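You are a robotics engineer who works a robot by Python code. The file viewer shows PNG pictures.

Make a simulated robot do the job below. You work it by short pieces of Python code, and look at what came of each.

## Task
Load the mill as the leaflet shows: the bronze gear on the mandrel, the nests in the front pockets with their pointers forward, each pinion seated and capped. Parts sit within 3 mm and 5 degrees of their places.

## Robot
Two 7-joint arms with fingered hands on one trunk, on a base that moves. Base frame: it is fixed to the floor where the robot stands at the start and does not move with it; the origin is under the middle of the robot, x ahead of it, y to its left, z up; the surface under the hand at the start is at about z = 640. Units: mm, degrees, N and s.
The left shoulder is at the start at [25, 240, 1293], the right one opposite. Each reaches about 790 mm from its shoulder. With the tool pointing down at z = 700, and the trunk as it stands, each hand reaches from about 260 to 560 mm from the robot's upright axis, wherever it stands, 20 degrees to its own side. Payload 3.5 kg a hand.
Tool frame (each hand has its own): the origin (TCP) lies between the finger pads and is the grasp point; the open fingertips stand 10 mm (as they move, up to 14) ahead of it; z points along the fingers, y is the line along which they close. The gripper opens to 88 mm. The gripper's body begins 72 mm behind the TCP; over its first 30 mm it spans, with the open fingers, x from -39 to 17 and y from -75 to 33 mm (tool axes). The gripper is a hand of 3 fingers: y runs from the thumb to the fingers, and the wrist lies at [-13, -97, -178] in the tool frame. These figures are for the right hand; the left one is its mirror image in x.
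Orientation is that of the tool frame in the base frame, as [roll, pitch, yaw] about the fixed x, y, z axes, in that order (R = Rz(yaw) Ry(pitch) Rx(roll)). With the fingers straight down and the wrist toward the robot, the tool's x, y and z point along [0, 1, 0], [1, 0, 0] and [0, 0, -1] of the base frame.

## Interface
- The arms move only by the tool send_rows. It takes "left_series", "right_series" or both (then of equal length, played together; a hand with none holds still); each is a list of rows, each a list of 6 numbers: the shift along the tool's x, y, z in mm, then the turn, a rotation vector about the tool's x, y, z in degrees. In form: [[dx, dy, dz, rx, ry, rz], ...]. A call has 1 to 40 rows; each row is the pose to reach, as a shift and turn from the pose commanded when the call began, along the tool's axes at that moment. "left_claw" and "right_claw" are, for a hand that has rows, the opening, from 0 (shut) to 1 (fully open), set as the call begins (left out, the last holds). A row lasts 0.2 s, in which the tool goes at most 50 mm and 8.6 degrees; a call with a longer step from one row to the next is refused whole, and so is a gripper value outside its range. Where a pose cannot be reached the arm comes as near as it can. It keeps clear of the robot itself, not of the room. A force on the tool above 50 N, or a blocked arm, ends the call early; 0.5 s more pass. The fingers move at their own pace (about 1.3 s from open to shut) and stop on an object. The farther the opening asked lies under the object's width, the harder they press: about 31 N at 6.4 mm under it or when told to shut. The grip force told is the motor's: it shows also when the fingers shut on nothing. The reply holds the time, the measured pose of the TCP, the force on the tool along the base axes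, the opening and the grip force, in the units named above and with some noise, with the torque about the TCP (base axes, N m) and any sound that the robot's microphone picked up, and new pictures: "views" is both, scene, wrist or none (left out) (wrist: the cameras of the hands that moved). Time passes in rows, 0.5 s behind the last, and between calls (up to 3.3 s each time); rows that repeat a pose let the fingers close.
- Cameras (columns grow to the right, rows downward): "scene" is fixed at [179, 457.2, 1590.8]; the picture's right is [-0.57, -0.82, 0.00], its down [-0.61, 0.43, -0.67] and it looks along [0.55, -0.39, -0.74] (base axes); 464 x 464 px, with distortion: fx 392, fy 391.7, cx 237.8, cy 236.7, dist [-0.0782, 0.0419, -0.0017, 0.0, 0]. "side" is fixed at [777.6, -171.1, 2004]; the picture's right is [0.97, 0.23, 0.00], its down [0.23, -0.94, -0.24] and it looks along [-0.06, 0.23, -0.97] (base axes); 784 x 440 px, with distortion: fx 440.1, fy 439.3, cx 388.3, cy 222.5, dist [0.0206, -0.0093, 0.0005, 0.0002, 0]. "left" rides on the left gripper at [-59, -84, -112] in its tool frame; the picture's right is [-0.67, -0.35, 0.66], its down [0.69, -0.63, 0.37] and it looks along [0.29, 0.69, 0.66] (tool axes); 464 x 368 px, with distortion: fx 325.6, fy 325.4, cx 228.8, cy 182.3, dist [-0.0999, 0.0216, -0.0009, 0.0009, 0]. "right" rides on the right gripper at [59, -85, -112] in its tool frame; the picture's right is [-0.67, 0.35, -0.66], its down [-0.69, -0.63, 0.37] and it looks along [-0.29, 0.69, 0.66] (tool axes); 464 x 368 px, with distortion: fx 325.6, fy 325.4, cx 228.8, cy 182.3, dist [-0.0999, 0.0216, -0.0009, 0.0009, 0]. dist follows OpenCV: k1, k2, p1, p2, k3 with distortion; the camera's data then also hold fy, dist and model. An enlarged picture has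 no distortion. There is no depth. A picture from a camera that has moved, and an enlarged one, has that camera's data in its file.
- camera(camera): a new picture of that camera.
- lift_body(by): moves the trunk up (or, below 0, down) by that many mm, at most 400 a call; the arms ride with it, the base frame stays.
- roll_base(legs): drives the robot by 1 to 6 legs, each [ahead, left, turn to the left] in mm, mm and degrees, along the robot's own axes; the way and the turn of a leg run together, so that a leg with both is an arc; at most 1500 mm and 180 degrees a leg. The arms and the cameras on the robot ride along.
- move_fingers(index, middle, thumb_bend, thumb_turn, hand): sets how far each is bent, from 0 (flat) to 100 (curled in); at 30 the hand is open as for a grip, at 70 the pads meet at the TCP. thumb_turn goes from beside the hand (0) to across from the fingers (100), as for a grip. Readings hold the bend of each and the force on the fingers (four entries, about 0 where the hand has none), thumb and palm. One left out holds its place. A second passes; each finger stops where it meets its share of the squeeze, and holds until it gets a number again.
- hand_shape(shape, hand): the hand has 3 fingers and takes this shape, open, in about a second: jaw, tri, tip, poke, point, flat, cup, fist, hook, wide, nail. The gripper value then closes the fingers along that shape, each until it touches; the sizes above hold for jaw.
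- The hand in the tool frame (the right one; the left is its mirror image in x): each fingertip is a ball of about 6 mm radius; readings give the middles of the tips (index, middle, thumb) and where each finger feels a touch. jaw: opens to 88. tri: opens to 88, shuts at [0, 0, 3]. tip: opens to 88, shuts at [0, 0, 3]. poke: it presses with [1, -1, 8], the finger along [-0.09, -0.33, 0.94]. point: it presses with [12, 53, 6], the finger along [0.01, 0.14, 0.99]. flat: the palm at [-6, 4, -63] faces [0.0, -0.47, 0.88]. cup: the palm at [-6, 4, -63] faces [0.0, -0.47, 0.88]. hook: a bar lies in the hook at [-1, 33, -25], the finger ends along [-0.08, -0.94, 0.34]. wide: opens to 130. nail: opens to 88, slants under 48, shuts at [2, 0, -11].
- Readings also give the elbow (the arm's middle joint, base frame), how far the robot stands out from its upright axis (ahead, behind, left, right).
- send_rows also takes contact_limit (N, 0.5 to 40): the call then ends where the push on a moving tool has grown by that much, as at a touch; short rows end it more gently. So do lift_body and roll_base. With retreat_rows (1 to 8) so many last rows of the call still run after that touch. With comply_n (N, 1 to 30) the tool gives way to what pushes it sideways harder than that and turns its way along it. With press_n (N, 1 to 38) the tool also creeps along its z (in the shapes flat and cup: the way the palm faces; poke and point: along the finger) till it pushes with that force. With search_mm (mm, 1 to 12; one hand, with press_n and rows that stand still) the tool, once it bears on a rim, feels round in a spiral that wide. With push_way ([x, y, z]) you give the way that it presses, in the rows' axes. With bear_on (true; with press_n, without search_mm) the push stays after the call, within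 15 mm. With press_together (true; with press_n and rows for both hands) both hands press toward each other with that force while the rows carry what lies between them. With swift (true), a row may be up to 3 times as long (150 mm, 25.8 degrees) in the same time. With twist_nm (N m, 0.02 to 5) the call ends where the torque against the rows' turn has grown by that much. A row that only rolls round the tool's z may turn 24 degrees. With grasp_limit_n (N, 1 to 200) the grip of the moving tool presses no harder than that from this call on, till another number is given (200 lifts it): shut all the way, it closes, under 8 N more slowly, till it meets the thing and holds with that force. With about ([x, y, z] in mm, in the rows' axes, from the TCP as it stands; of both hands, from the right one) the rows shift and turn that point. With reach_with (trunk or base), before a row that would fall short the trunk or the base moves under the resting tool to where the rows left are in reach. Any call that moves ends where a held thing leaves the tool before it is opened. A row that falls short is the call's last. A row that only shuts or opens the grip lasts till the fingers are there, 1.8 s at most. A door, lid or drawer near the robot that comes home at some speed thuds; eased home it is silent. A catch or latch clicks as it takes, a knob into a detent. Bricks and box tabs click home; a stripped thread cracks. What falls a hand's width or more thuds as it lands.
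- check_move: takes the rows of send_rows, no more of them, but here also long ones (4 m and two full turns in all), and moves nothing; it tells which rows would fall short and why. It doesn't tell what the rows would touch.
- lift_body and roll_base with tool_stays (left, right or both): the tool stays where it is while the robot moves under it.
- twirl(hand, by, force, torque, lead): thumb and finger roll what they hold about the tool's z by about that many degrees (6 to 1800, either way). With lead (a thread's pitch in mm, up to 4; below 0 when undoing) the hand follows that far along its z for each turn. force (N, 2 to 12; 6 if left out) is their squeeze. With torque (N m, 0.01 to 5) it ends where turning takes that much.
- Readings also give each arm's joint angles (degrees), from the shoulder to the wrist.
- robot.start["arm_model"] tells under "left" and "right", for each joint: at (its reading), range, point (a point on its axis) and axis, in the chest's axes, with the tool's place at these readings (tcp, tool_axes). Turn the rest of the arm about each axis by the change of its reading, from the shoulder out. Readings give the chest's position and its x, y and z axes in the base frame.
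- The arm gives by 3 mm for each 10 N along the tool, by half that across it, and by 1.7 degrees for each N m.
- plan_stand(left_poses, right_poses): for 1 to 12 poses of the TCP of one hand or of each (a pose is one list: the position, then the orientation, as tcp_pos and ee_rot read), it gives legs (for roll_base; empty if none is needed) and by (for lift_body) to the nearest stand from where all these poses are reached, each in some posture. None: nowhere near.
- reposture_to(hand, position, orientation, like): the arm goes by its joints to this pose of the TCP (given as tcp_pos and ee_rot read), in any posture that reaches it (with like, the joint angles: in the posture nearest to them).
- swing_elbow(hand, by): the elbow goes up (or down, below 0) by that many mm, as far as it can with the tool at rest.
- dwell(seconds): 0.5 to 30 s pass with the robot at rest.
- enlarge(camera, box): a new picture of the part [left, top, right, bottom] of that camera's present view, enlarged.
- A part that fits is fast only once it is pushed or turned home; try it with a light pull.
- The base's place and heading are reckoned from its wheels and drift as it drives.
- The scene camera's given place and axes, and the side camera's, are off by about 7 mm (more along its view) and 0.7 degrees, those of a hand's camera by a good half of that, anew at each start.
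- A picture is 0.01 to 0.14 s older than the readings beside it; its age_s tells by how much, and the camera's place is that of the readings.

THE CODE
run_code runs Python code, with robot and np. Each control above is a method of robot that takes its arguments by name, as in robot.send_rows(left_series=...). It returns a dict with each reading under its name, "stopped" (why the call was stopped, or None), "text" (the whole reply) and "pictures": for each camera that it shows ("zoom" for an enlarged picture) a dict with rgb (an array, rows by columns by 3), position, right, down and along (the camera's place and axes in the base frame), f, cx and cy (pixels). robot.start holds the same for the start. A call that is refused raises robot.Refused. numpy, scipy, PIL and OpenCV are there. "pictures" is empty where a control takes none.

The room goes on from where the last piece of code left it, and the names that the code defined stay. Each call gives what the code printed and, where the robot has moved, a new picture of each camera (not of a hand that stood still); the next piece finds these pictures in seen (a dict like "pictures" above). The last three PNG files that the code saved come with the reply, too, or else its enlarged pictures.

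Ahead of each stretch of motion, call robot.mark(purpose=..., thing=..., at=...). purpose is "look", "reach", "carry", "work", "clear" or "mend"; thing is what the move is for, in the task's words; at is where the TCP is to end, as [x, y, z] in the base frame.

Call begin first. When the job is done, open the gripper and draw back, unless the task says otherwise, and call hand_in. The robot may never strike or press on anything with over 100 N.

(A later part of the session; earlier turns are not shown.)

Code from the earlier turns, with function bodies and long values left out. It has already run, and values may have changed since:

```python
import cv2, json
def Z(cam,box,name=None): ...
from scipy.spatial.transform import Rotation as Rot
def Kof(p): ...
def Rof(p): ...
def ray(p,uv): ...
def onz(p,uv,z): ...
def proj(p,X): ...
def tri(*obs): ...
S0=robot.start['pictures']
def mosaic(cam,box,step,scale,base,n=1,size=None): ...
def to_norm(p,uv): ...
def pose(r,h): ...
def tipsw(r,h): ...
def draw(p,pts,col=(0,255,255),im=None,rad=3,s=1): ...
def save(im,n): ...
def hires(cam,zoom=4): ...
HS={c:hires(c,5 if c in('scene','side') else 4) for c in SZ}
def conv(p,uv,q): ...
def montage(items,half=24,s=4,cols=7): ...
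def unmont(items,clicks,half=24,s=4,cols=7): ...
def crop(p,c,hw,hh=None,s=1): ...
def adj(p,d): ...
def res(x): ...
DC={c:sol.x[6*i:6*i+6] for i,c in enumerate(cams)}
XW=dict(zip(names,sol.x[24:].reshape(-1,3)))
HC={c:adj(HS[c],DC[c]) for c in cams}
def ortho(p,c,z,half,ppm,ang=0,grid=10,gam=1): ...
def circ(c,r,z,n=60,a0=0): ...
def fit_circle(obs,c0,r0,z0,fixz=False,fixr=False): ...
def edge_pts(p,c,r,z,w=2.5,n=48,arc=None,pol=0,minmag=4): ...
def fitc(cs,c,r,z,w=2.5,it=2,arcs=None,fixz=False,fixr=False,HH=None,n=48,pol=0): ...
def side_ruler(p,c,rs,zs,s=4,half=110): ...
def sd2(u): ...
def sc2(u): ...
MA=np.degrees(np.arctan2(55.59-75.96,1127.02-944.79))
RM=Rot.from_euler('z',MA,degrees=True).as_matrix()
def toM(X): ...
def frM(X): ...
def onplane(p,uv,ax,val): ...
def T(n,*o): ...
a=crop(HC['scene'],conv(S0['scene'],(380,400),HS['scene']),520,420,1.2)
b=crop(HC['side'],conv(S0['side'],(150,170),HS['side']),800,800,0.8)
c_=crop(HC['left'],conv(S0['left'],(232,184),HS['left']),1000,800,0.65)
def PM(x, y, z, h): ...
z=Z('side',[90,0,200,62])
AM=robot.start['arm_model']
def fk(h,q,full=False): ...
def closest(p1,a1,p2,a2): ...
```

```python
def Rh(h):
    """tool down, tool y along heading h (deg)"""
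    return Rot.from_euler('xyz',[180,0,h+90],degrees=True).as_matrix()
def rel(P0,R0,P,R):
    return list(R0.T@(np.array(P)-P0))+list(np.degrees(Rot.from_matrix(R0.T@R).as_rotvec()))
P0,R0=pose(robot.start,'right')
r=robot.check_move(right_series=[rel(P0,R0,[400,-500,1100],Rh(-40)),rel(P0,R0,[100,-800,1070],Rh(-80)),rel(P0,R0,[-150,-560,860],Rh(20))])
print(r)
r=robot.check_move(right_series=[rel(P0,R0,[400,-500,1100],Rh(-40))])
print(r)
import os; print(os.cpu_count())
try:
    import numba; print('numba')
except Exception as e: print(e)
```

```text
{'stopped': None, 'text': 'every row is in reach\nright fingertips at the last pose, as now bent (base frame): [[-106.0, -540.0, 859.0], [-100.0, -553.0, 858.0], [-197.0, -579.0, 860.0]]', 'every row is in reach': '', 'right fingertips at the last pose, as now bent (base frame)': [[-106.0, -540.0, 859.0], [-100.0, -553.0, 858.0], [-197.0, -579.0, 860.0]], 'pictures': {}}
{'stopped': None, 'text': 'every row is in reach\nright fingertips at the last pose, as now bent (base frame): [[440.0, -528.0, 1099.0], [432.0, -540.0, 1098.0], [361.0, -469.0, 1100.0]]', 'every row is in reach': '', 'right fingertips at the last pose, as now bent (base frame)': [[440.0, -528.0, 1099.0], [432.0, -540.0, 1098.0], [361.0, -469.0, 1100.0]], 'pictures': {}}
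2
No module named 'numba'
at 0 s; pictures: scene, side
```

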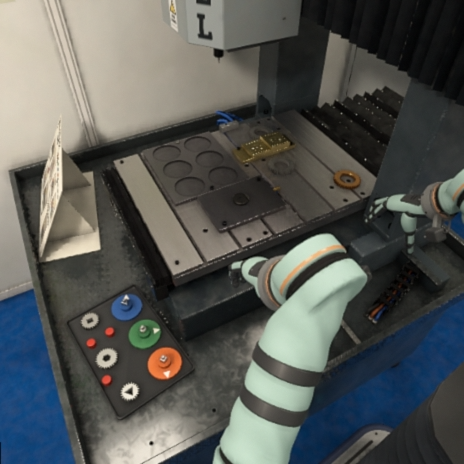

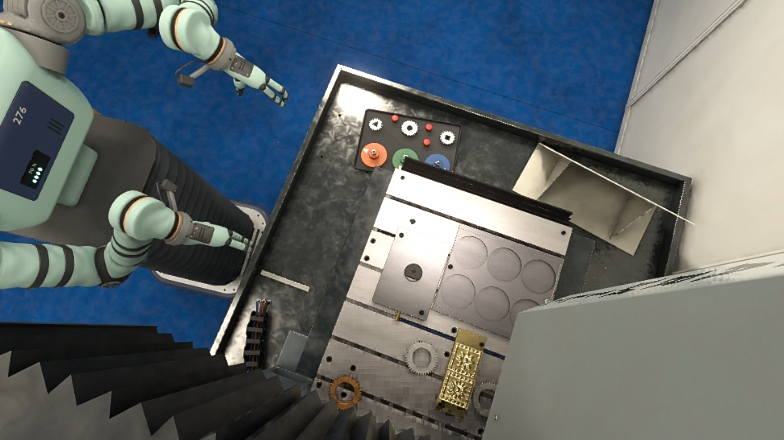

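```python
def rodb(ax,th):
    K=np.array([[0,-ax[2],ax[1]],[ax[2],0,-ax[0]],[-ax[1],ax[0],0]])
    return np.eye(3)+np.sin(th)[:,None,None]*K+(1-np.cos(th))[:,None,None]*(K@K)
MD={}
for h in ('left','right'):
    m=AM[h]; ax=np.array(m['axis']);ax/=np.linalg.norm(ax,axis=1)[:,None]
    u,s,vt=np.linalg.svd(np.array(m['tool_axes']).T)
    MD[h]=dict(ax=ax,pt=np.array(m['point']),at=np.array(m['at']),rng=np.array(m['range']),tcp=np.array(m['tcp']),R=u@vt)
def fkb(h,Q):
    m=MD[h];N=len(Q);R=np.tile(np.eye(3),(N,1,1));t=np.zeros((N,3));pts=np.zeros((N,7,3));axs=np.zeros((N,7,3))
    for i in range(7):
        pts[:,i]=R@m['pt'][i]+t;axs[:,i]=R@m['ax'][i]
        Ri=rodb(m['ax'][i],np.radians(Q[:,i]-m['at'][i])); ti=m['pt'][i]-Ri@m['pt'][i]
        t=t+np.einsum('nij,nj->ni',R,ti);R=R@Ri
    return R@m['tcp']+t,R@m['R'],pts,axs
QN=np.array([20,20,0,90,0,-100,0.])
def ikb(h,Q,P,R,it=6,wn=0.15):
    m=MD[h];Q=Q.copy();lo,hi=m['rng'].T;mid=(lo+hi)/2;half=(hi-lo)/2
    for k in range(it):
        p,r,pts,axs=fkb(h,Q)
        e=np.concatenate([(P-p)/300,Rot.from_matrix(R@r.transpose(0,2,1)).as_rotvec()],1)
        J=np.concatenate([np.cross(axs,p[:,None]-pts)/300,axs],2).transpose(0,2,1)
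        Jp=J.transpose(0,2,1)@np.linalg.inv(J@J.transpose(0,2,1)+2e-4*np.eye(6))
        g=-((Q-mid)/half)**7*2.0
        # elbow low preference
        ge=np.zeros_like(Q); ge[:,:3]=-np.cross(axs[:,:3],pts[:,3][:,None]-pts[:,:3])[:,:,2]/300*0.6
        g=(g+ge)*(wn if k<it-2 else 0)
        dq=np.einsum('nij,nj->ni',Jp,e)+g-np.einsum('nij,nj->ni',Jp,np.einsum('nij,nj->ni',J,g))
        dq=np.degrees(dq); dq*=np.minimum(1,15/np.maximum(np.abs(dq).max(1),1e-9))[:,None]
        Q=np.clip(Q+dq,lo+1,hi-1)
    p,r,pts,axs=fkb(h,Q)
    err=np.linalg.norm(P-p,axis=1)+3*np.degrees(np.linalg.norm(Rot.from_matrix(R@r.transpose(0,2,1)).as_rotvec(),axis=1))
    return Q,err,pts
def Rz(a): return Rot.from_euler('z',a,degrees=True).as_matrix()
def toChest(st,P):
    X,Y,th,Zc=st; return (np.array(P,float)-[X,Y,Zc])@Rz(th)+[21,0,0]
def frChest(st,P):
    X,Y,th,Zc=st; return (np.array(P,float)-[21,0,0])@Rz(th).T+[X,Y,Zc]
def Rhb(H): return Rot.from_euler('xyz',np.stack([np.full(len(H),180),np.zeros(len(H)),np.array(H)+90],1),degrees=True).as_matrix()
def sweep(h,st,pts,hs):
    """follow from start posture to each point (rel. heading start), then turn through headings hs (relative to robot)"""
    N=len(pts);Pc=toChest(st,pts);Q=np.tile(MD[h]['at'],(N,1));P0=MD[h]['tcp']
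    sh=MD[h]['pt'][1]
    a0=np.arctan2(*(P0-sh)[1::-1]);r0=np.hypot(*(P0-sh)[:2]);d=Pc-sh;a1=np.arctan2(d[:,1],d[:,0]);r1=np.hypot(d[:,0],d[:,1])
    for s in np.linspace(0,1,15):
        aa=a0+(a1-a0)*s;rr=r0+(r1-r0)*s
        P=np.stack([sh[0]+rr*np.cos(aa),sh[1]+rr*np.sin(aa),P0[2]+(Pc[:,2]-P0[2])*s],1)
        Q,err,pp=ikb(h,Q,P,Rhb(np.degrees(a1)*s))
    out={}
    for sgn in (1,-1):
        Q2=Q.copy();ok=np.ones(N,bool)
        for dh in range(0,200,10):
            Q2,err,pp=ikb(h,Q2,Pc,Rhb(np.degrees(a1)+sgn*dh),it=8)
            ok&=err<1
            out[sgn*dh]=(ok.copy(),Q2.copy(),pp[:,3].copy())
    return np.degrees(a1)+st[2],out
ITEM=dict(orange=(560.9,431,662),green=(664.2,448,662),blue=(767.1,464.9,662),tri=(528.9,533.8,660),hexa=(639.7,559.3,660),sq=(768.3,569.4,660),c1=(582,575,660),c2=(698.7,583.4,660),c3=(708.9,530,660),pk1=(930.5,180.5,875),pk2=(1022.2,180.5,875),pk3=(1113.9,180.5,875),pk3h=(1113.9,180.5,925))
def report(h,st):
    a,out=sweep(h,st,np.array(list(ITEM.values())),None); print(h,st)
    for i,k in enumerate(ITEM):
        g=[d for d in out if out[d][0][i]]
        print('  ',k,'radial %d'%a[i],('%d..%d'%(a[i]+min(g),a[i]+max(g))) if g else None,np.round(out[0][1][i]),np.round(frChest(st,out[0][2][i])))
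report('right',(880,910,-20,1130)); report('right',(950,925,-35,1130)); report('left',(780,910,-160,1130)); report('left',(720,930,-140,1130))
```

```text
right (880, 910, -20, 1130)
   orange radial -136 -276..53 [-30. -15.  76. 109.  22. -70.  58.] [704. 781. 866.]
   green radial -124 -274..65 [-45. -15.  44. 120.  12. -70.  75.] [664. 813. 899.]
   blue radial -104 -274..85 [-49.  -9.  23. 125.   4. -68.  76.] [639. 803. 910.]
   tri radial -154 None [-41. -22.  70. 115.  17. -69.  77.] [691. 834. 898.]
   hexa radial -147 -177..-147 [-64. -18.  22. 125.   2. -78. 115.] [635. 868. 963.]
   sq radial -116 -166..-106 [-63.  -4.  -4. 129. -13. -80. 116.] [596. 822. 961.]
   c1 radial -157 None [-63. -22.  33. 122.   8. -75. 111.] [649. 880. 963.]
   c2 radial -143 None [-65. -12.   5. 128.  -4. -87. 130.] [617. 855. 967.]
   c3 radial -127 -177..-117 [-60. -12.  15. 127.  -3. -76. 106.] [624. 843. 949.]
   pk1 radial -77 -207..52 [   9.   30.   55.  101.   45. -115.   45.] [817. 495. 889.]
   pk2 radial -67 -187..42 [  16.   32.   45.   93.   43. -110.   42.] [855. 480. 903.]
   pk3 radial -59 -159..20 [  26.   34.   35.   81.   40. -102.   38.] [900. 466. 928.]
   pk3h radial -59 -159..20 [  30.   36.   36.   83.   45. -112.   41.] [913. 454. 947.]
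right (950, 925, -35, 1130)
   orange radial -133 -273..56 [-24.  -2.  70. 102.  24. -70.  48.] [725. 776. 850.]
   green radial -122 -282..67 [-33.  -7.  48. 115.  18. -70.  57.] [718. 823. 866.]
   blue radial -104 -274..85 [-39.  -4.  27. 121.  12. -68.  59.] [696. 834. 880.]
   tri radial -149 -289..40 [-31. -14.  73. 110.  21. -70.  59.] [743. 845. 867.]
   hexa radial -141 -291..48 [-51. -15.  35. 123.   7. -70.  85.] [707. 906. 918.]
   sq radial -113 -183..-73 [-57.  -5.   6. 128.  -7. -67.  87.] [665. 899. 938.]
   c1 radial -151 -291..38 [-47. -18.  49. 119.  13. -70.  81.] [726. 904. 908.]
   c2 radial -135 -195..-115 [-58. -11.  16. 127.  -3. -73.  98.] [685. 918. 941.]
   c3 radial -123 -293..66 [-50. -10.  25. 124.   4. -68.  78.] [693. 889. 912.]
   pk1 radial -79 -199..20 [  19.   32.   41.   91.   43. -108.   41.] [828. 511. 908.]
   pk2 radial -70 -170..19 [  26.   31.   32.   84.   41. -104.   39.] [866. 498. 922.]
   pk3 radial -62 -142..7 [ 36.  31.  23.  72.  39. -96.  35.] [911. 484. 949.]
   pk3h radial -62 -152..7 [  40.   33.   24.   74.   43. -105.   39.] [920. 473. 968.]
left (780, 910, -160, 1130)
   orange radial -138 -328..11 [-10.  11.   9. 104.  23. -71.  34.] [891. 630. 837.]
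   green radial -127 -317..42 [-26.   7.  12. 117.  18. -68.  40.] [965. 686. 852.]
   blue radial -108 -298..-8 [-41.  -1.  14. 124.  10. -64.  52.] [1010.  753.  884.]
   tri radial -155 -345..-35 [-12.  12.  -6. 109.  22. -70.  33.] [900. 635. 837.]
   hexa radial -149 -339..-39 [-33.  13.  -8. 122.  15. -63.  37.] [1004.  677.  871.]
   sq radial -122 -312..-32 [-55.   8.  -8. 129.  -7. -54.  61.] [1076.  757.  939.]
   c1 radial -158 -348..-48 [-23.  14. -12. 118.  19. -67.  33.] [959. 652. 851.]
   c2 radial -145 -335..-35 [-44.  16. -12. 127.   6. -56.  43.] [1056.  696.  908.]
   c3 radial -131 -321..-31 [-42.   8.  -1. 125.   8. -60.  45.] [1032.  725.  892.]
   pk1 radial -79 -209..50 [  -8.   33.   73.  101.   49. -114.   51.] [941. 517. 895.]
   pk2 radial -69 -179..50 [ -12.   34.   83.   95.   46. -110.   47.] [966. 519. 904.]
   pk3 radial -60 -150..39 [ -16.   38.   92.   84.   42. -103.   43.] [994. 514. 925.]
   pk3h radial -60 -150..39 [ -18.   43.   93.   86.   48. -113.   48.] [1005.  500.  945.]
left (720, 930, -140, 1130)
   orange radial -134 -294..5 [  2.  12.  -3.  95.  24. -70.  31.] [868. 663. 838.]
   green radial -123 -313..36 [-14.  11.   3. 109.  22. -71.  35.] [934. 722. 838.]
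   blue radial -108 -298..11 [-27.   7.  10. 118.  18. -68.  40.] [974. 788. 854.]
   tri radial -148 -338..-38 [ -2.  12. -17. 102.  24. -70.  30.] [883. 685. 834.]
   hexa radial -141 -331..-31 [-22.  15. -14. 118.  20. -67.  32.] [976. 745. 851.]
   sq radial -117 -307..-17 [-43.  11.  -6. 126.   7. -58.  44.] [1034.  836.  899.]
   c1 radial -150 -340..-40 [-14.  15. -20. 113.  22. -69.  30.] [940. 717. 840.]
   c2 radial -136 -326..-26 [-34.  17. -14. 124.  14. -61.  35.] [1024.  783.  878.]
   c3 radial -125 -315..-15 [-30.  12.  -5. 121.  16. -65.  37.] [996. 783. 863.]
   pk1 radial -82 -172..27 [  10.   40.   50.   86.   45. -105.   43.] [940. 533. 921.]
   pk2 radial -72 -152..17 [   6.   43.   59.   80.   42. -101.   41.] [970. 535. 933.]
   pk3 radial -64 -124..5 [  3.  50.  66.  68.  39. -94.  36.] [1000.  531.  958.]
   pk3h radial -64 -124..15 [   3.   54.   66.   70.   44. -102.   41.] [1008.  521.  978.]
at 0 s; pictures: none, as the robot has not moved
```

```python
from scipy.spatial.transform import Slerp
from scipy.interpolate import CubicSpline
last=robot.start
LOG=[]
def make_path(P0,R0,wps,blend=60):
    """polyline with rounded corners; returns dense positions and rotations"""
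    Ps=[np.array(P0,float)]+[np.array(w[0],float) for w in wps]; Rs=[R0]+[w[1] for w in wps]
    rv=[np.zeros(3)]
    for i in range(1,len(Rs)): rv.append(rv[-1]+np.degrees(Rot.from_matrix(Rs[i]@Rs[i-1].T).as_rotvec()))
    V=[np.r_[p,r] for p,r in zip(Ps,rv)]
    def ln(d): return max(np.linalg.norm(d[:3]),np.linalg.norm(d[3:])*5.5,1e-6)
    out=[V[0]];cur=V[0]
    for i in range(1,len(V)):
        if i<len(V)-1:
            bl=wps[i-1][2] if len(wps[i-1])>2 else blend
            l0=ln(V[i]-V[i-1]);l1=ln(V[i+1]-V[i]); b0=min(bl,l0*(0.5 if i>1 else 0.9));b1=min(bl,l1*(0.5 if i<len(V)-2 else 0.9))
            A=V[i]-(V[i]-V[i-1])*b0/l0;B=V[i]+(V[i+1]-V[i])*b1/l1
            out+=[cur+(A-cur)*s for s in np.linspace(0,1,30)[1:]]
            out+=[(1-s)**2*A+2*s*(1-s)*V[i]+s*s*B for s in np.linspace(0,1,30)[1:]];cur=B
        else: out+=[cur+(V[i]-cur)*s for s in np.linspace(0,1,30)[1:]]
    out=np.array(out);S=np.r_[0,np.cumsum([ln(d) for d in np.diff(out,axis=0)])]
    return out,S,Rs
def plan(P0,R0,wps,v=40,acc=14,blend=60,vend=None):
    out,S,Rs=make_path(P0,R0,wps,blend);L=S[-1]
    dec=vend or acc
    ss=np.linspace(0,L,2001);sm=(ss[1:]+ss[:-1])/2
    vv=np.minimum(v,np.minimum(np.sqrt(2*acc*sm),np.sqrt(2*dec*(L-sm))))
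    tt=np.r_[0,np.cumsum(np.diff(ss)/vv)];n=max(1,int(np.ceil(tt[-1])))
    sk=np.interp(np.arange(1,n+1)/n*tt[-1],tt,ss)
    Vk=np.stack([np.interp(sk,S,out[:,j]) for j in range(6)],1)
    poses=[(x[:3],Rot.from_rotvec(np.radians(x[3:])).as_matrix()@R0) for x in Vk]
    poses[-1]=(np.array(wps[-1][0],float),wps[-1][1])
    return poses
def rows_of(P0,R0,poses): return [[float(round(x,3)) for x in rel(P0,R0,P,R)] for P,R in poses]
def show(r,h='right'):
    print('t',r['time_s'],'stopped:',r['stopped'],'| tcp',r[h+'_tcp_pos'],r[h+'_ee_rot'],'F',r[h+'_wrist_force'],'T',r[h+'_ft_torque'],'w',r[h+'_grip_width'],'g',r[h+'_gripper_force'])
    print('   q',r[h+'_joint angles'],'elbow',r[h+'_elbow'],'tips',r[h+'_fingertips'],'ff',r[h+'_finger forces'])
    extra=[l for l in r['text'].split('\n') if not l.startswith(('left_','right_','time_s','trunk','robot x','stands','chest'))]
    extra+=[l for l in r['text'].split('\n') if l.startswith('right_') and ('touch' in l or 'mean' in l)]
    if extra: print('  ',extra)
# emulate a stand from the present one
def emul(st,PM_,hM):
    X,Y,th,Zc=st; rb=last['robot x, y, heading']; zc=last['chest position'][2]
    p=(np.array(PM_,float)-[X,Y,0])@Rz(th); p[2]+=zc-Zc
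    return Rz(rb[2])@p+[rb[0],rb[1],0],Rh(hM-th+rb[2])
def chk(st,seq,h='right'):
    P0,R0=pose(last,h); rows=[rel(P0,R0,*emul(st,p,hh)) for p,hh in seq]
    return robot.check_move(**{h+'_series':rows})['text']
def sim(st,seq,h='right',Q=None,n=12):
    Q=np.array([MD[h]['at'] if Q is None else Q],float)
    p,r,_,_=fkb(h,Q);p0=p[0];h0=np.degrees(np.arctan2(r[0][1,1],r[0][0,1]))
    for P,hh in seq:
        p1=toChest(st,P);h1=hh-st[2]
        for s in np.linspace(0,1,n+1)[1:]: Q,err,pts=ikb(h,Q,(p0+(p1-p0)*s)[None],Rhb([h0+(h1-h0)*s]))
        p0,h0=p1,h1; print(P,hh,'err %.1f'%err[0],np.round(Q[0]),'elbow',np.round(frChest(st,pts[0,3])),'wrist',np.round(frChest(st,pts[0,5])))
    return Q[0]
stG=(78,275,30,1172)
seq=[((700,50,960),-30),((747,-254,920),-70),((747,-254,863),-70),((750,-240,915),-70),((807,78,915),-35),((807,78,877),-35)]
sim(stG,seq); print(chk(stG,seq))
# the bellows block near the green nest
a=crop(HC['scene'],conv(S0['scene'],(160,280),HS['scene']),200,200,2.5);b=crop(HC['side'],conv(S0['side'],(405,165),HS['side']),200,200,2.5);c_=crop(HC['left'],conv(S0['left'],(272,160),HS['left']),200,200,2.5)
for p,n in ((a,'a'),(b,'b'),(c_,'c')): save(((p['rgb']/255.)**0.45*255).astype(np.uint8),n+'.png')
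```

```text
(700, 50, 960) -30 err 0.0 [  33.   10.   40.  109.   19. -130.   58.] elbow [406. 127. 940.] wrist [ 610.   87. 1138.]
(747, -254, 920) -70 err 0.0 [ 32.  45.  56.  56.   3. -98.  68.] elbow [ 458.  -34. 1025.] wrist [ 702. -167. 1098.]
(747, -254, 863) -70 err 0.0 [ 28.  44.  55.  50.   1. -88.  70.] elbow [ 448.  -36. 1011.] wrist [ 702. -167. 1041.]
(750, -240, 915) -70 err 0.0 [ 33.  43.  56.  58.   1. -98.  69.] elbow [ 460.  -23. 1019.] wrist [ 705. -153. 1093.]
(807, 78, 915) -35 err 0.0 [  42.   18.   36.   74.    4. -104.   63.] elbow [454. 122. 985.] wrist [ 720.  123. 1093.]
(807, 78, 877) -35 err 0.0 [ 38.  19.  33.  70.   5. -99.  65.] elbow [445. 109. 973.] wrist [ 720.  123. 1055.]
every row is in reach
right fingertips at the last pose, as now bent (base frame): [[556.0, -577.0, 996.0], [544.0, -584.0, 995.0], [510.0, -489.0, 997.0]]
at 0 s; pictures: scene, side, a.png, b.png, c.png
```

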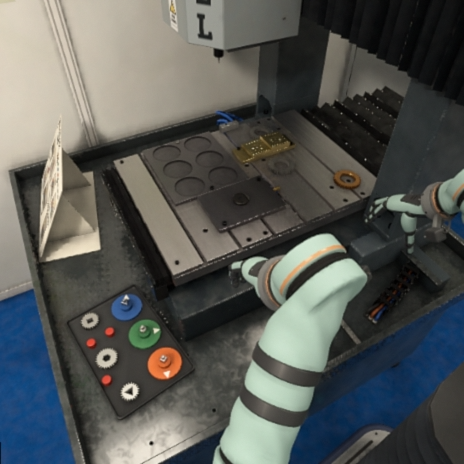

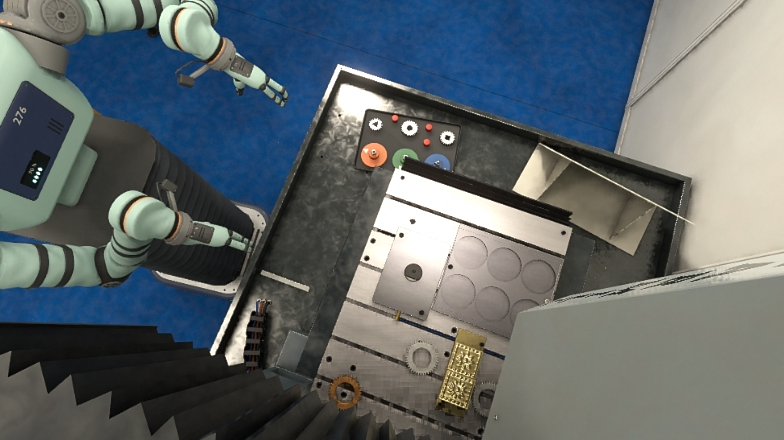

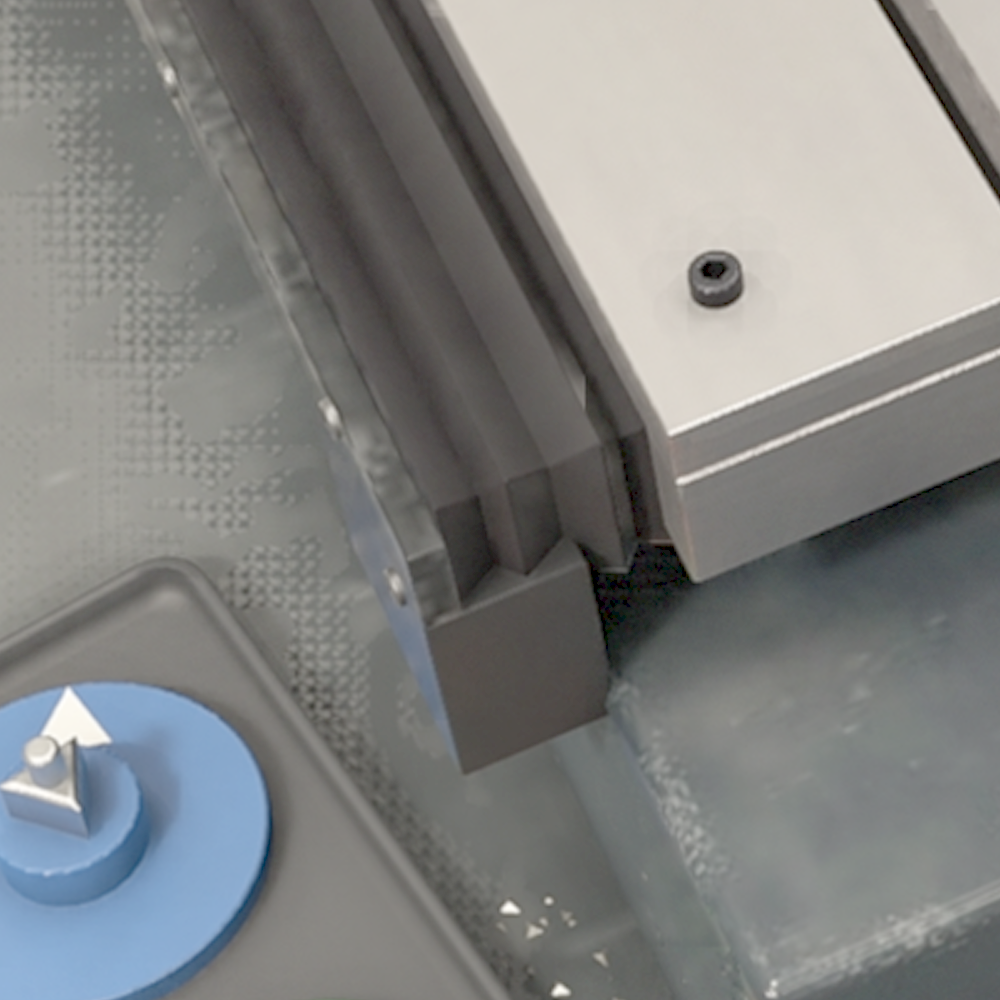

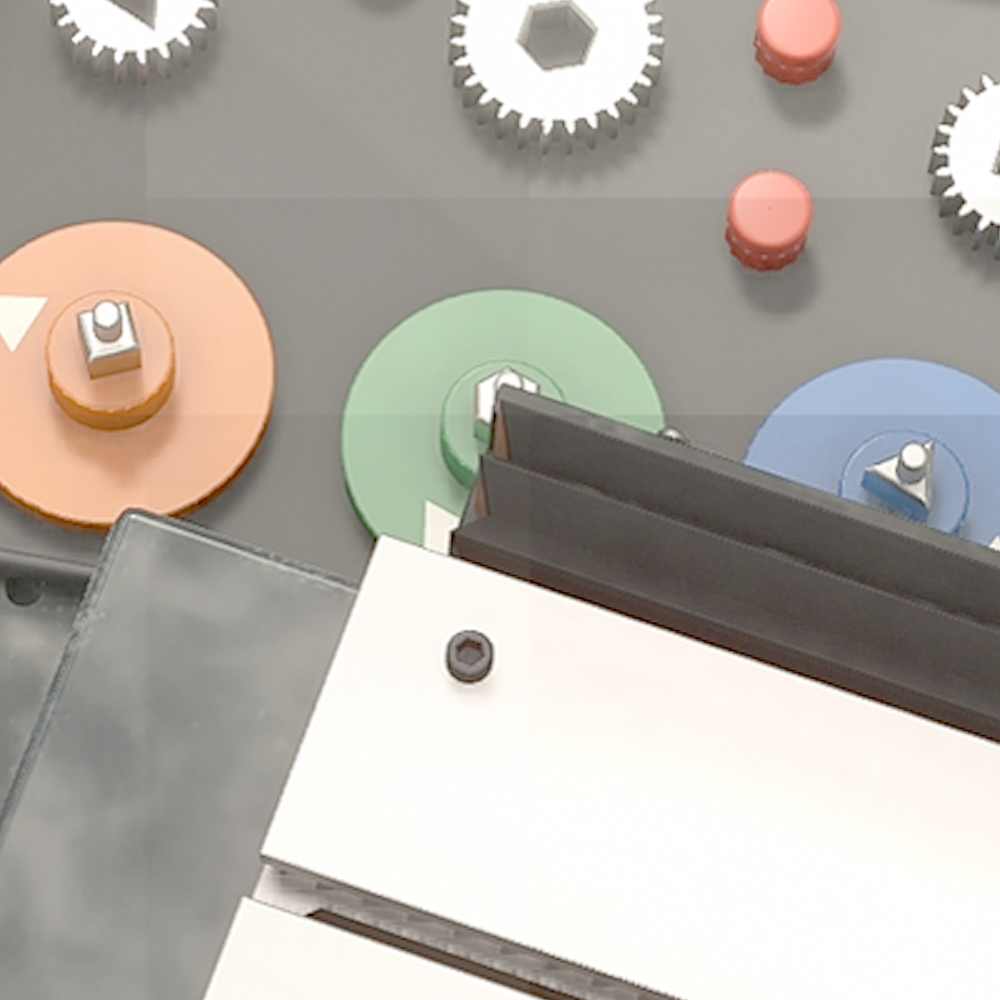

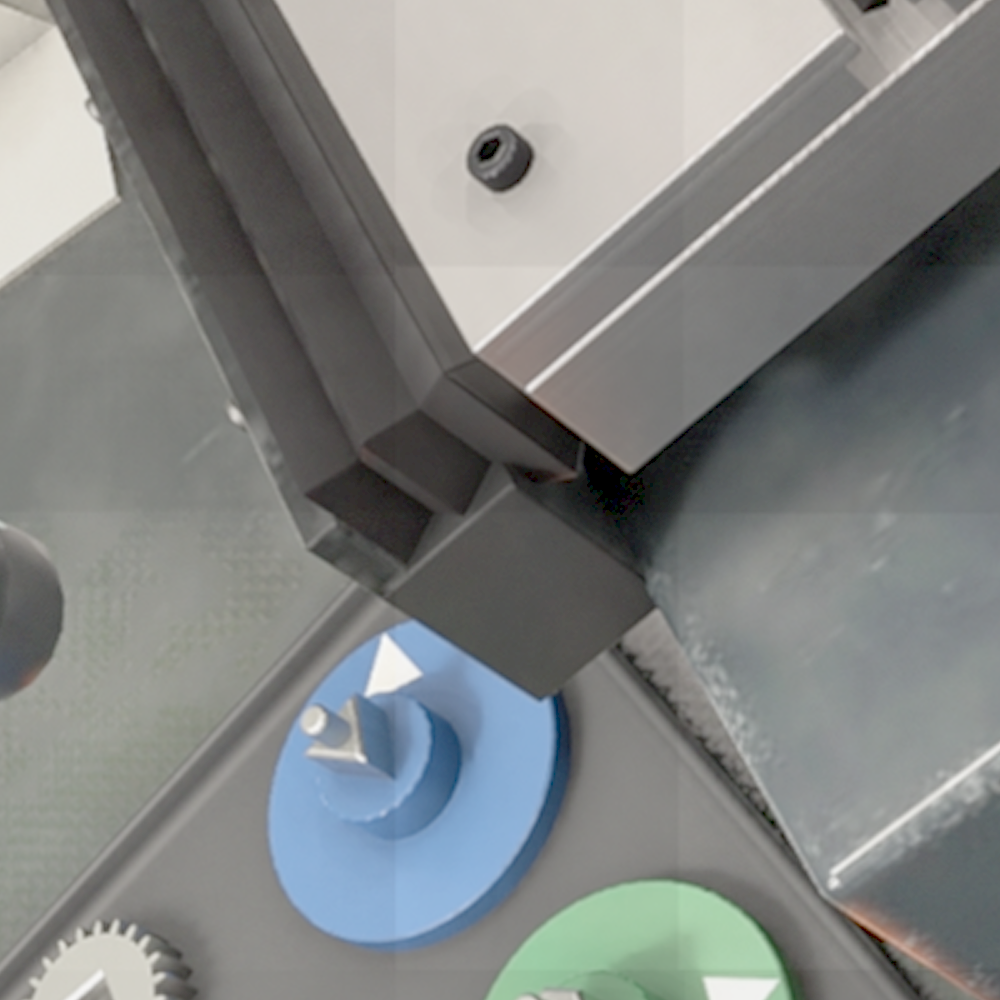

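```python
T('block top',(a,(428,628)),(c_,(387,597)));T('block bot',(a,(465,772)),(c_,(541,699)));T('pleat',(a,(476,497)),(b,(500,385)),(c_,(360,460)));T('plate',(a,(408,558)),(c_,(308,548)));T('tab',(a,(668,433)),(b,(381,535)),(c_,(472,353)))
def leg_to(rb,tx,ty,th):
    d=Rz(rb[2]).T@np.array([tx-rb[0],ty-rb[1],0]);t=np.radians(th-rb[2])
    if abs(t)<1e-4: return [d[0],d[1],0]
    M=np.array([[np.sin(t),-(1-np.cos(t))],[1-np.cos(t),np.sin(t)]])/t
    al=np.linalg.solve(M,d[:2]); return [float(al[0]),float(al[1]),float(th-rb[2])]
g=frM([78,275,0]);leg=leg_to(last['robot x, y, heading'],g[0],g[1],30+MA);print(g,leg)
GEAR=np.array([714.3,-335.0,862.5])
robot.mark(purpose='reach',thing='bronze gear',at=[714,-335,863])
r=robot.roll_base(legs=[leg]);print(r['text'])
r=robot.lift_body(by=-120);last=r;print(r['text'])
```

```text
block top [716.53 313.88 804.91] M [677.23 391.53 804.91] [0.18 0.18]
block bot [716.36 313.95 753.57] M [677.04 391.59 753.57] [0.13 0.13]
pleat [714.2  300.65 840.95] M [676.38 378.13 840.95] [1.41 8.08 6.76]
plate [716.48 314.28 828.84] M [677.13 391.93 828.84] [0.28 0.28]
tab [698.87 264.51 850.83] M [665.16 340.51 850.83] [0.36 0.39 0.41]
[108.07 264.63   0.  ] [160.90542454797685, 236.38125475089748, 23.721851237730366]
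time_s: 6.2
left_tcp_pos: [371.6, 628.0, 1117.7]
left_ee_rot: [-179.8, 0.0, 111.9]
left_wrist_force: [0.8, 0.7, 0.2]
left_ft_torque: [0.0, -0.02, 0.03]
left_grip_width: 87.6
left_gripper_force: 0.1
left_shape: jaw
left_bend: [30.0, 30.0, 30.0, 97.0]
left_finger forces: [0.0, 0.0, 0.1, 0.0, 0.0, 0.0]
left_fingertips: [[-4.9, 48.5, 1.2], [8.8, 49.7, 2.8], [0.1, -49.8, 0.3]]
left_joint angles: [25.3, 48.0, -7.4, 137.0, 93.1, -135.5, 95.2]
left_elbow: [79.1, 721.6, 1122.3]
right_tcp_pos: [498.1, 331.3, 1060.1]
right_ee_rot: [-179.9, 0.2, 112.0]
right_wrist_force: [0.1, 0.1, -1.0]
right_ft_torque: [-0.02, 0.0, 0.0]
right_grip_width: 87.6
right_gripper_force: 0.1
right_shape: jaw
right_bend: [30.0, 30.0, 30.0, 97.0]
right_finger forces: [0.1, 0.0, 0.0, 0.0, 0.1, 0.0]
right_fingertips: [[5.2, 49.1, 1.6], [-8.8, 50.6, 2.8], [-0.1, -49.9, 1.1]]
right_joint angles: [22.1, -8.0, -22.7, 124.6, 40.7, -145.9, 77.6]
right_elbow: [303.1, 133.3, 1019.7]
trunk travel left (down, up): [-366.0, 89.0]
robot x, y, heading: [104.8, 242.7, 22.1]
stands out: [463.0, 256.0, 526.0, 305.0]
chest position: [83.0, 237.3, 1291.1]
chest axes: [[0.9277, 0.3725, -0.024], [-0.3727, 0.928, -0.0011], [0.0218, 0.01, 0.9997]]
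stops so far: 1
stopped in leg 1: the robot was blocked (the scanner: something stands in the base's way); the commanded pose is now the measured one
time_s: 8.2
left_tcp_pos: [370.7, 627.7, 1000.8]
left_ee_rot: [179.8, 0.2, 112.1]
left_wrist_force: [0.2, 0.2, 0.0]
left_ft_torque: [0.02, 0.0, 0.02]
left_grip_width: 87.6
left_gripper_force: 0.1
left_shape: jaw
left_bend: [30.0, 30.0, 30.0, 97.0]
left_finger forces: [0.1, 0.1, 0.0, 0.0, 0.0, 0.1]
left_fingertips: [[-4.9, 48.5, 1.2], [8.8, 49.7, 2.8], [0.1, -49.8, 0.3]]
left_joint angles: [38.8, 82.9, -26.1, 144.4, 86.7, -98.6, 100.1]
left_elbow: [57.3, 792.2, 1152.1]
right_tcp_pos: [498.2, 332.9, 942.3]
right_ee_rot: [-179.9, 0.3, 111.9]
right_wrist_force: [-0.4, -0.2, -0.5]
right_ft_torque: [-0.02, -0.02, -0.02]
right_grip_width: 87.6
right_gripper_force: 0.1
right_shape: jaw
right_bend: [30.0, 30.0, 30.0, 97.0]
right_finger forces: [0.1, 0.0, 0.1, 0.1, 0.0, 0.0]
right_fingertips: [[5.2, 49.1, 1.6], [-8.8, 50.6, 2.8], [-0.1, -49.9, 1.1]]
right_joint angles: [28.2, -1.5, -27.4, 130.8, 59.2, -163.3, 100.4]
right_elbow: [344.3, 120.5, 894.2]
trunk travel left (down, up): [-246.0, 209.0]
robot x, y, heading: [104.9, 242.8, 22.1]
stands out: [463.0, 256.0, 588.0, 300.0]
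chest position: [109.3, 248.1, 1170.2]
chest axes: [[0.9216, 0.3699, -0.1177], [-0.3727, 0.928, -0.0018], [0.1086, 0.0455, 0.993]]
stops so far: 1
at 8 s; pictures: scene, right, left, side
```

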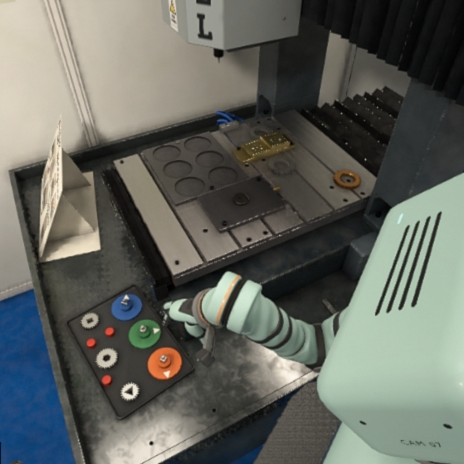

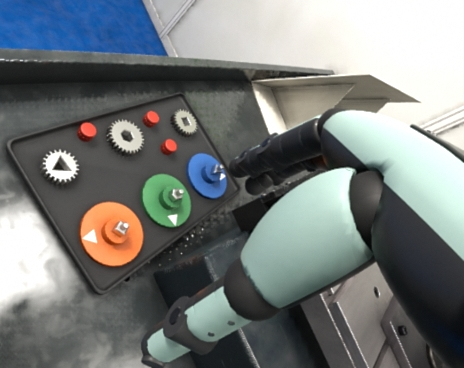

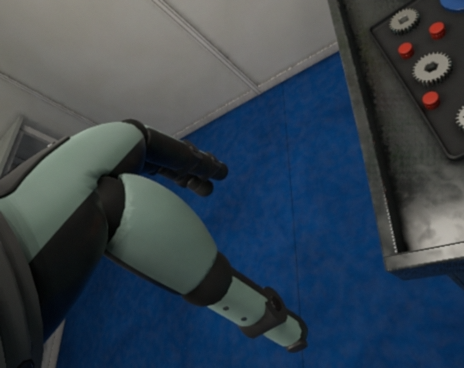

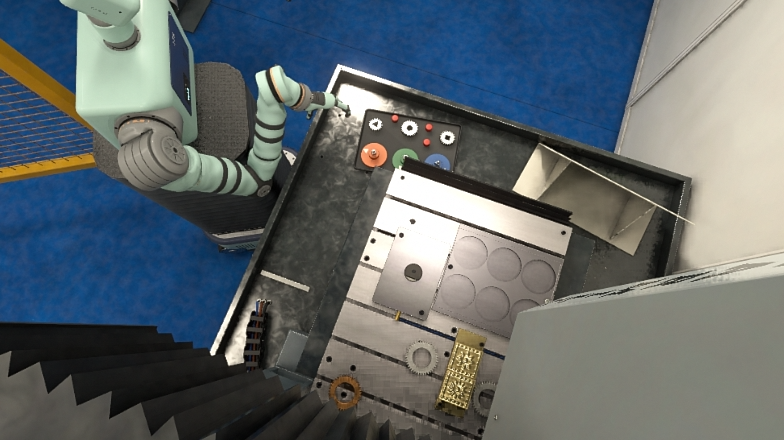

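```python
def gm(p,g=0.6): return ((p['rgb']/255.)**g*255).astype(np.uint8)
def ZC(cam,box): return adj(Z(cam,box),DC[cam])
a=ZC('side',[0,0,340,280]); save(cv2.resize(gm(a),None,fx=2,fy=2,interpolation=cv2.INTER_CUBIC),'a.png'); print(a['rgb'].shape)
b=ZC('side',[140,0,260,68]); save(gm(b),'b.png')
c_=ZC('left',[0,0,464,368]); save(cv2.resize(gm(c_,0.5),None,fx=2.5,fy=2.5,interpolation=cv2.INTER_CUBIC),'c.png')
```

```text
(443, 784, 3)
at 8 s; pictures: a.png, b.png, c.png
```

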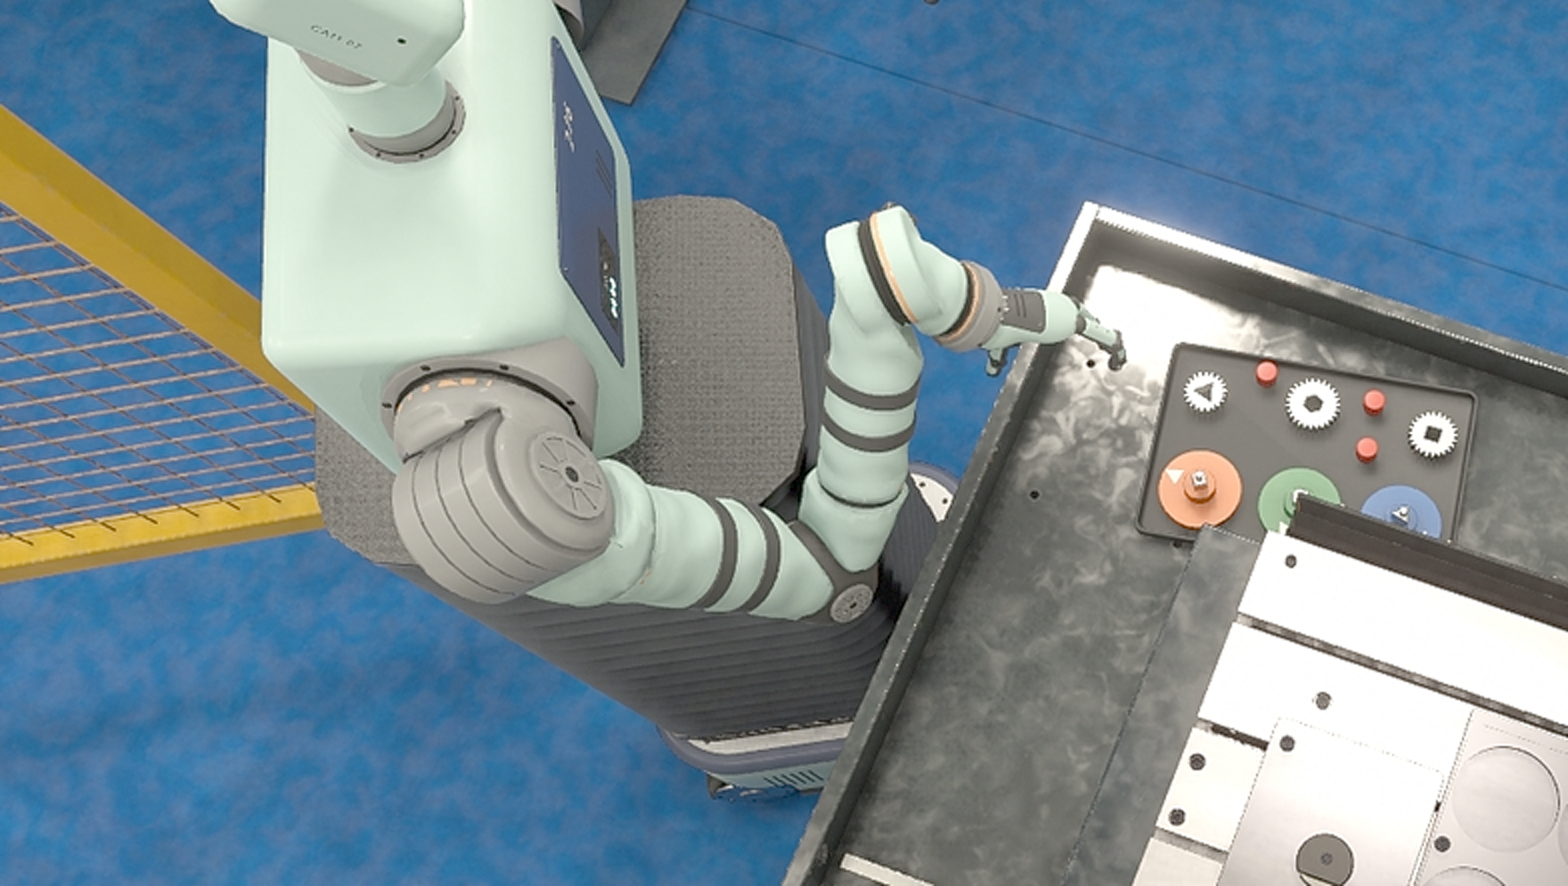

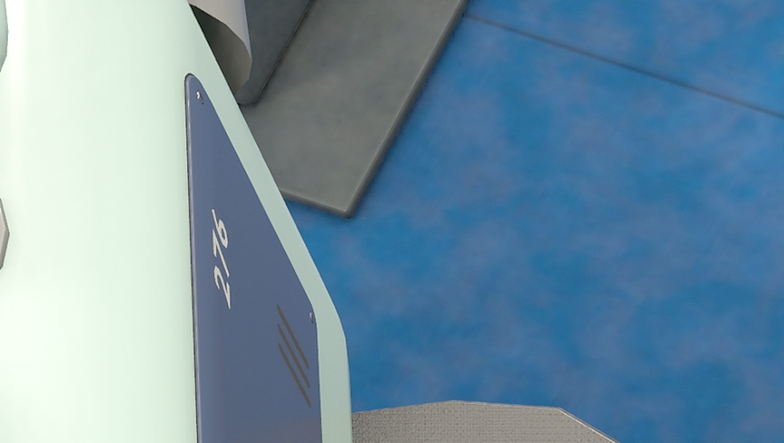

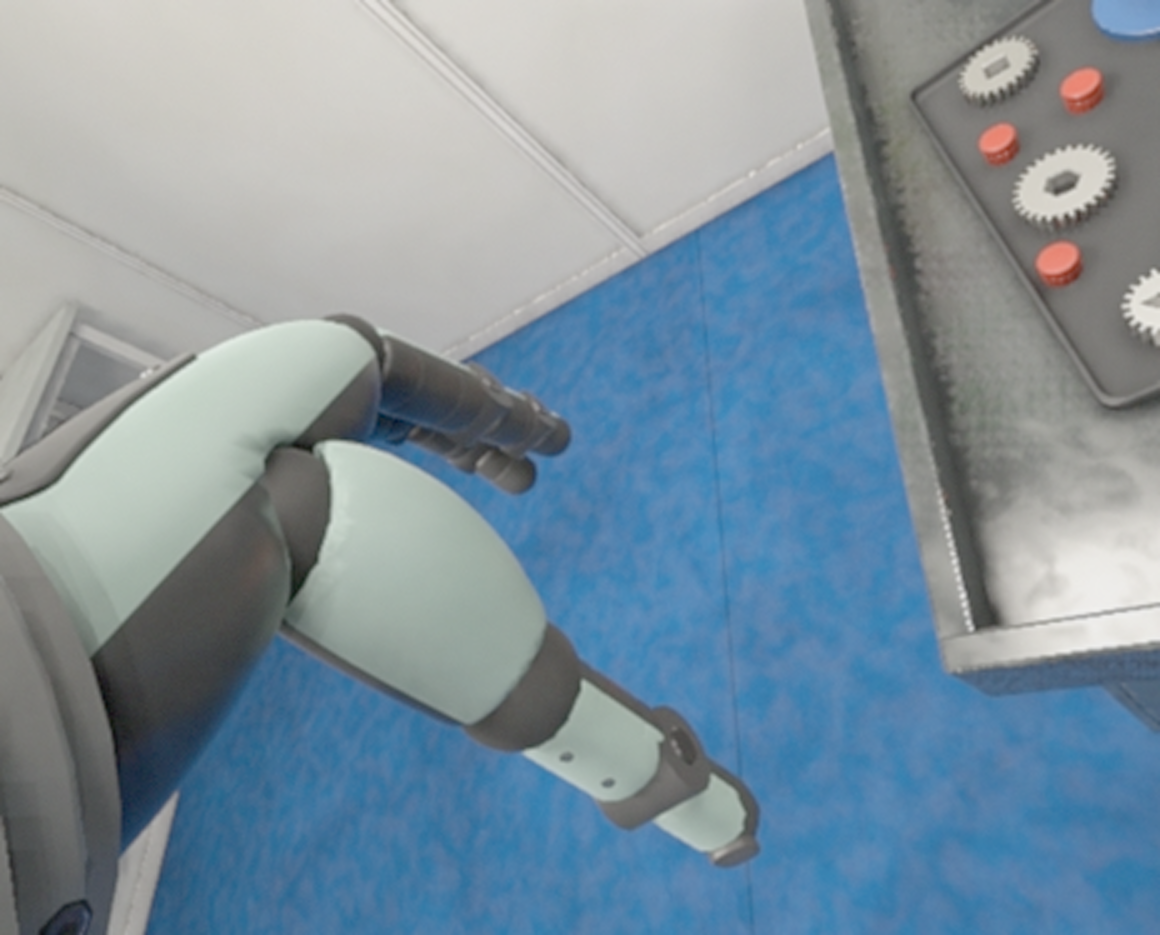

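```python
print('plate',toM(onz(b,(348,215),20)),toM(onz(b,(465,0),20)))
for z in (0,100,200): print('fence rail',z,toM(onz(a,(0,285),z)),toM(onz(a,(157,260),z)))
o1,v1=ray(a,(0,53));o2,v2=ray(a,(130,150));n=np.cross(v1,v2);print('post plane dir',toM(n/np.linalg.norm(n)))
for z in (0,300,600,900,1200): print(z,toM(onz(a,(0,53),z)),toM(onz(a,(130,150),z)))
print('left low',toM(onz(c_,(180/2.5,795/2.5),0)),toM(onz(c_,(148/2.5,933/2.5),0)))
print('robot M',toM([104.9,242.8,0]),22.1-MA)
pr=Z('right',[0,80,250,300]); pl=Z('left',[340,0,464,150])
prc=adj(pr,DC['right']);plc=adj(pl,DC['left'])
ks=['ot','o1','o2','gt','g1','g2','op','gp','bp','c1','c2','c3','s1','s2','s3','s4','t1','t2','t3','h1','h2','h3','h4','h5','h6']
save(draw(prc,[XW[k] for k in ks],s=2.5),'a.png');save(draw(plc,[XW[k] for k in ks],s=2),'b.png')
```

```text
plate [-658.72  983.45   20.  ] [-658.09 1197.65   20.  ]
fence rail 0 [-1211.61   -63.07     0.  ] [-805.42  170.22    0.  ]
fence rail 100 [-1111.31   -63.98   100.  ] [-725.41  157.65  100.  ]
fence rail 200 [-1011.01   -64.89   200.  ] [-645.41  145.09  200.  ]
post plane dir [-0.28 -0.96 -0.01]
0 [-1649.44   637.08     0.  ] [-1068.99   470.44     0.  ]
300 [-1282.92   529.42   300.  ] [-789.47  387.76  300.  ]
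600 [-916.41  421.76  600.  ] [-509.94  305.07  600.  ]
900 [-549.89  314.11  900.  ] [-230.42  222.39  900.  ]
1200 [-183.37  206.45 1200.  ] [  49.11  139.71 1200.  ]
left low [ 425.04 3182.1     0.  ] [  59.3  3170.02    0.  ]
robot M [ 77.28 252.95   0.  ] 28.478148762269637
at 8 s; pictures: a.png, b.png
```

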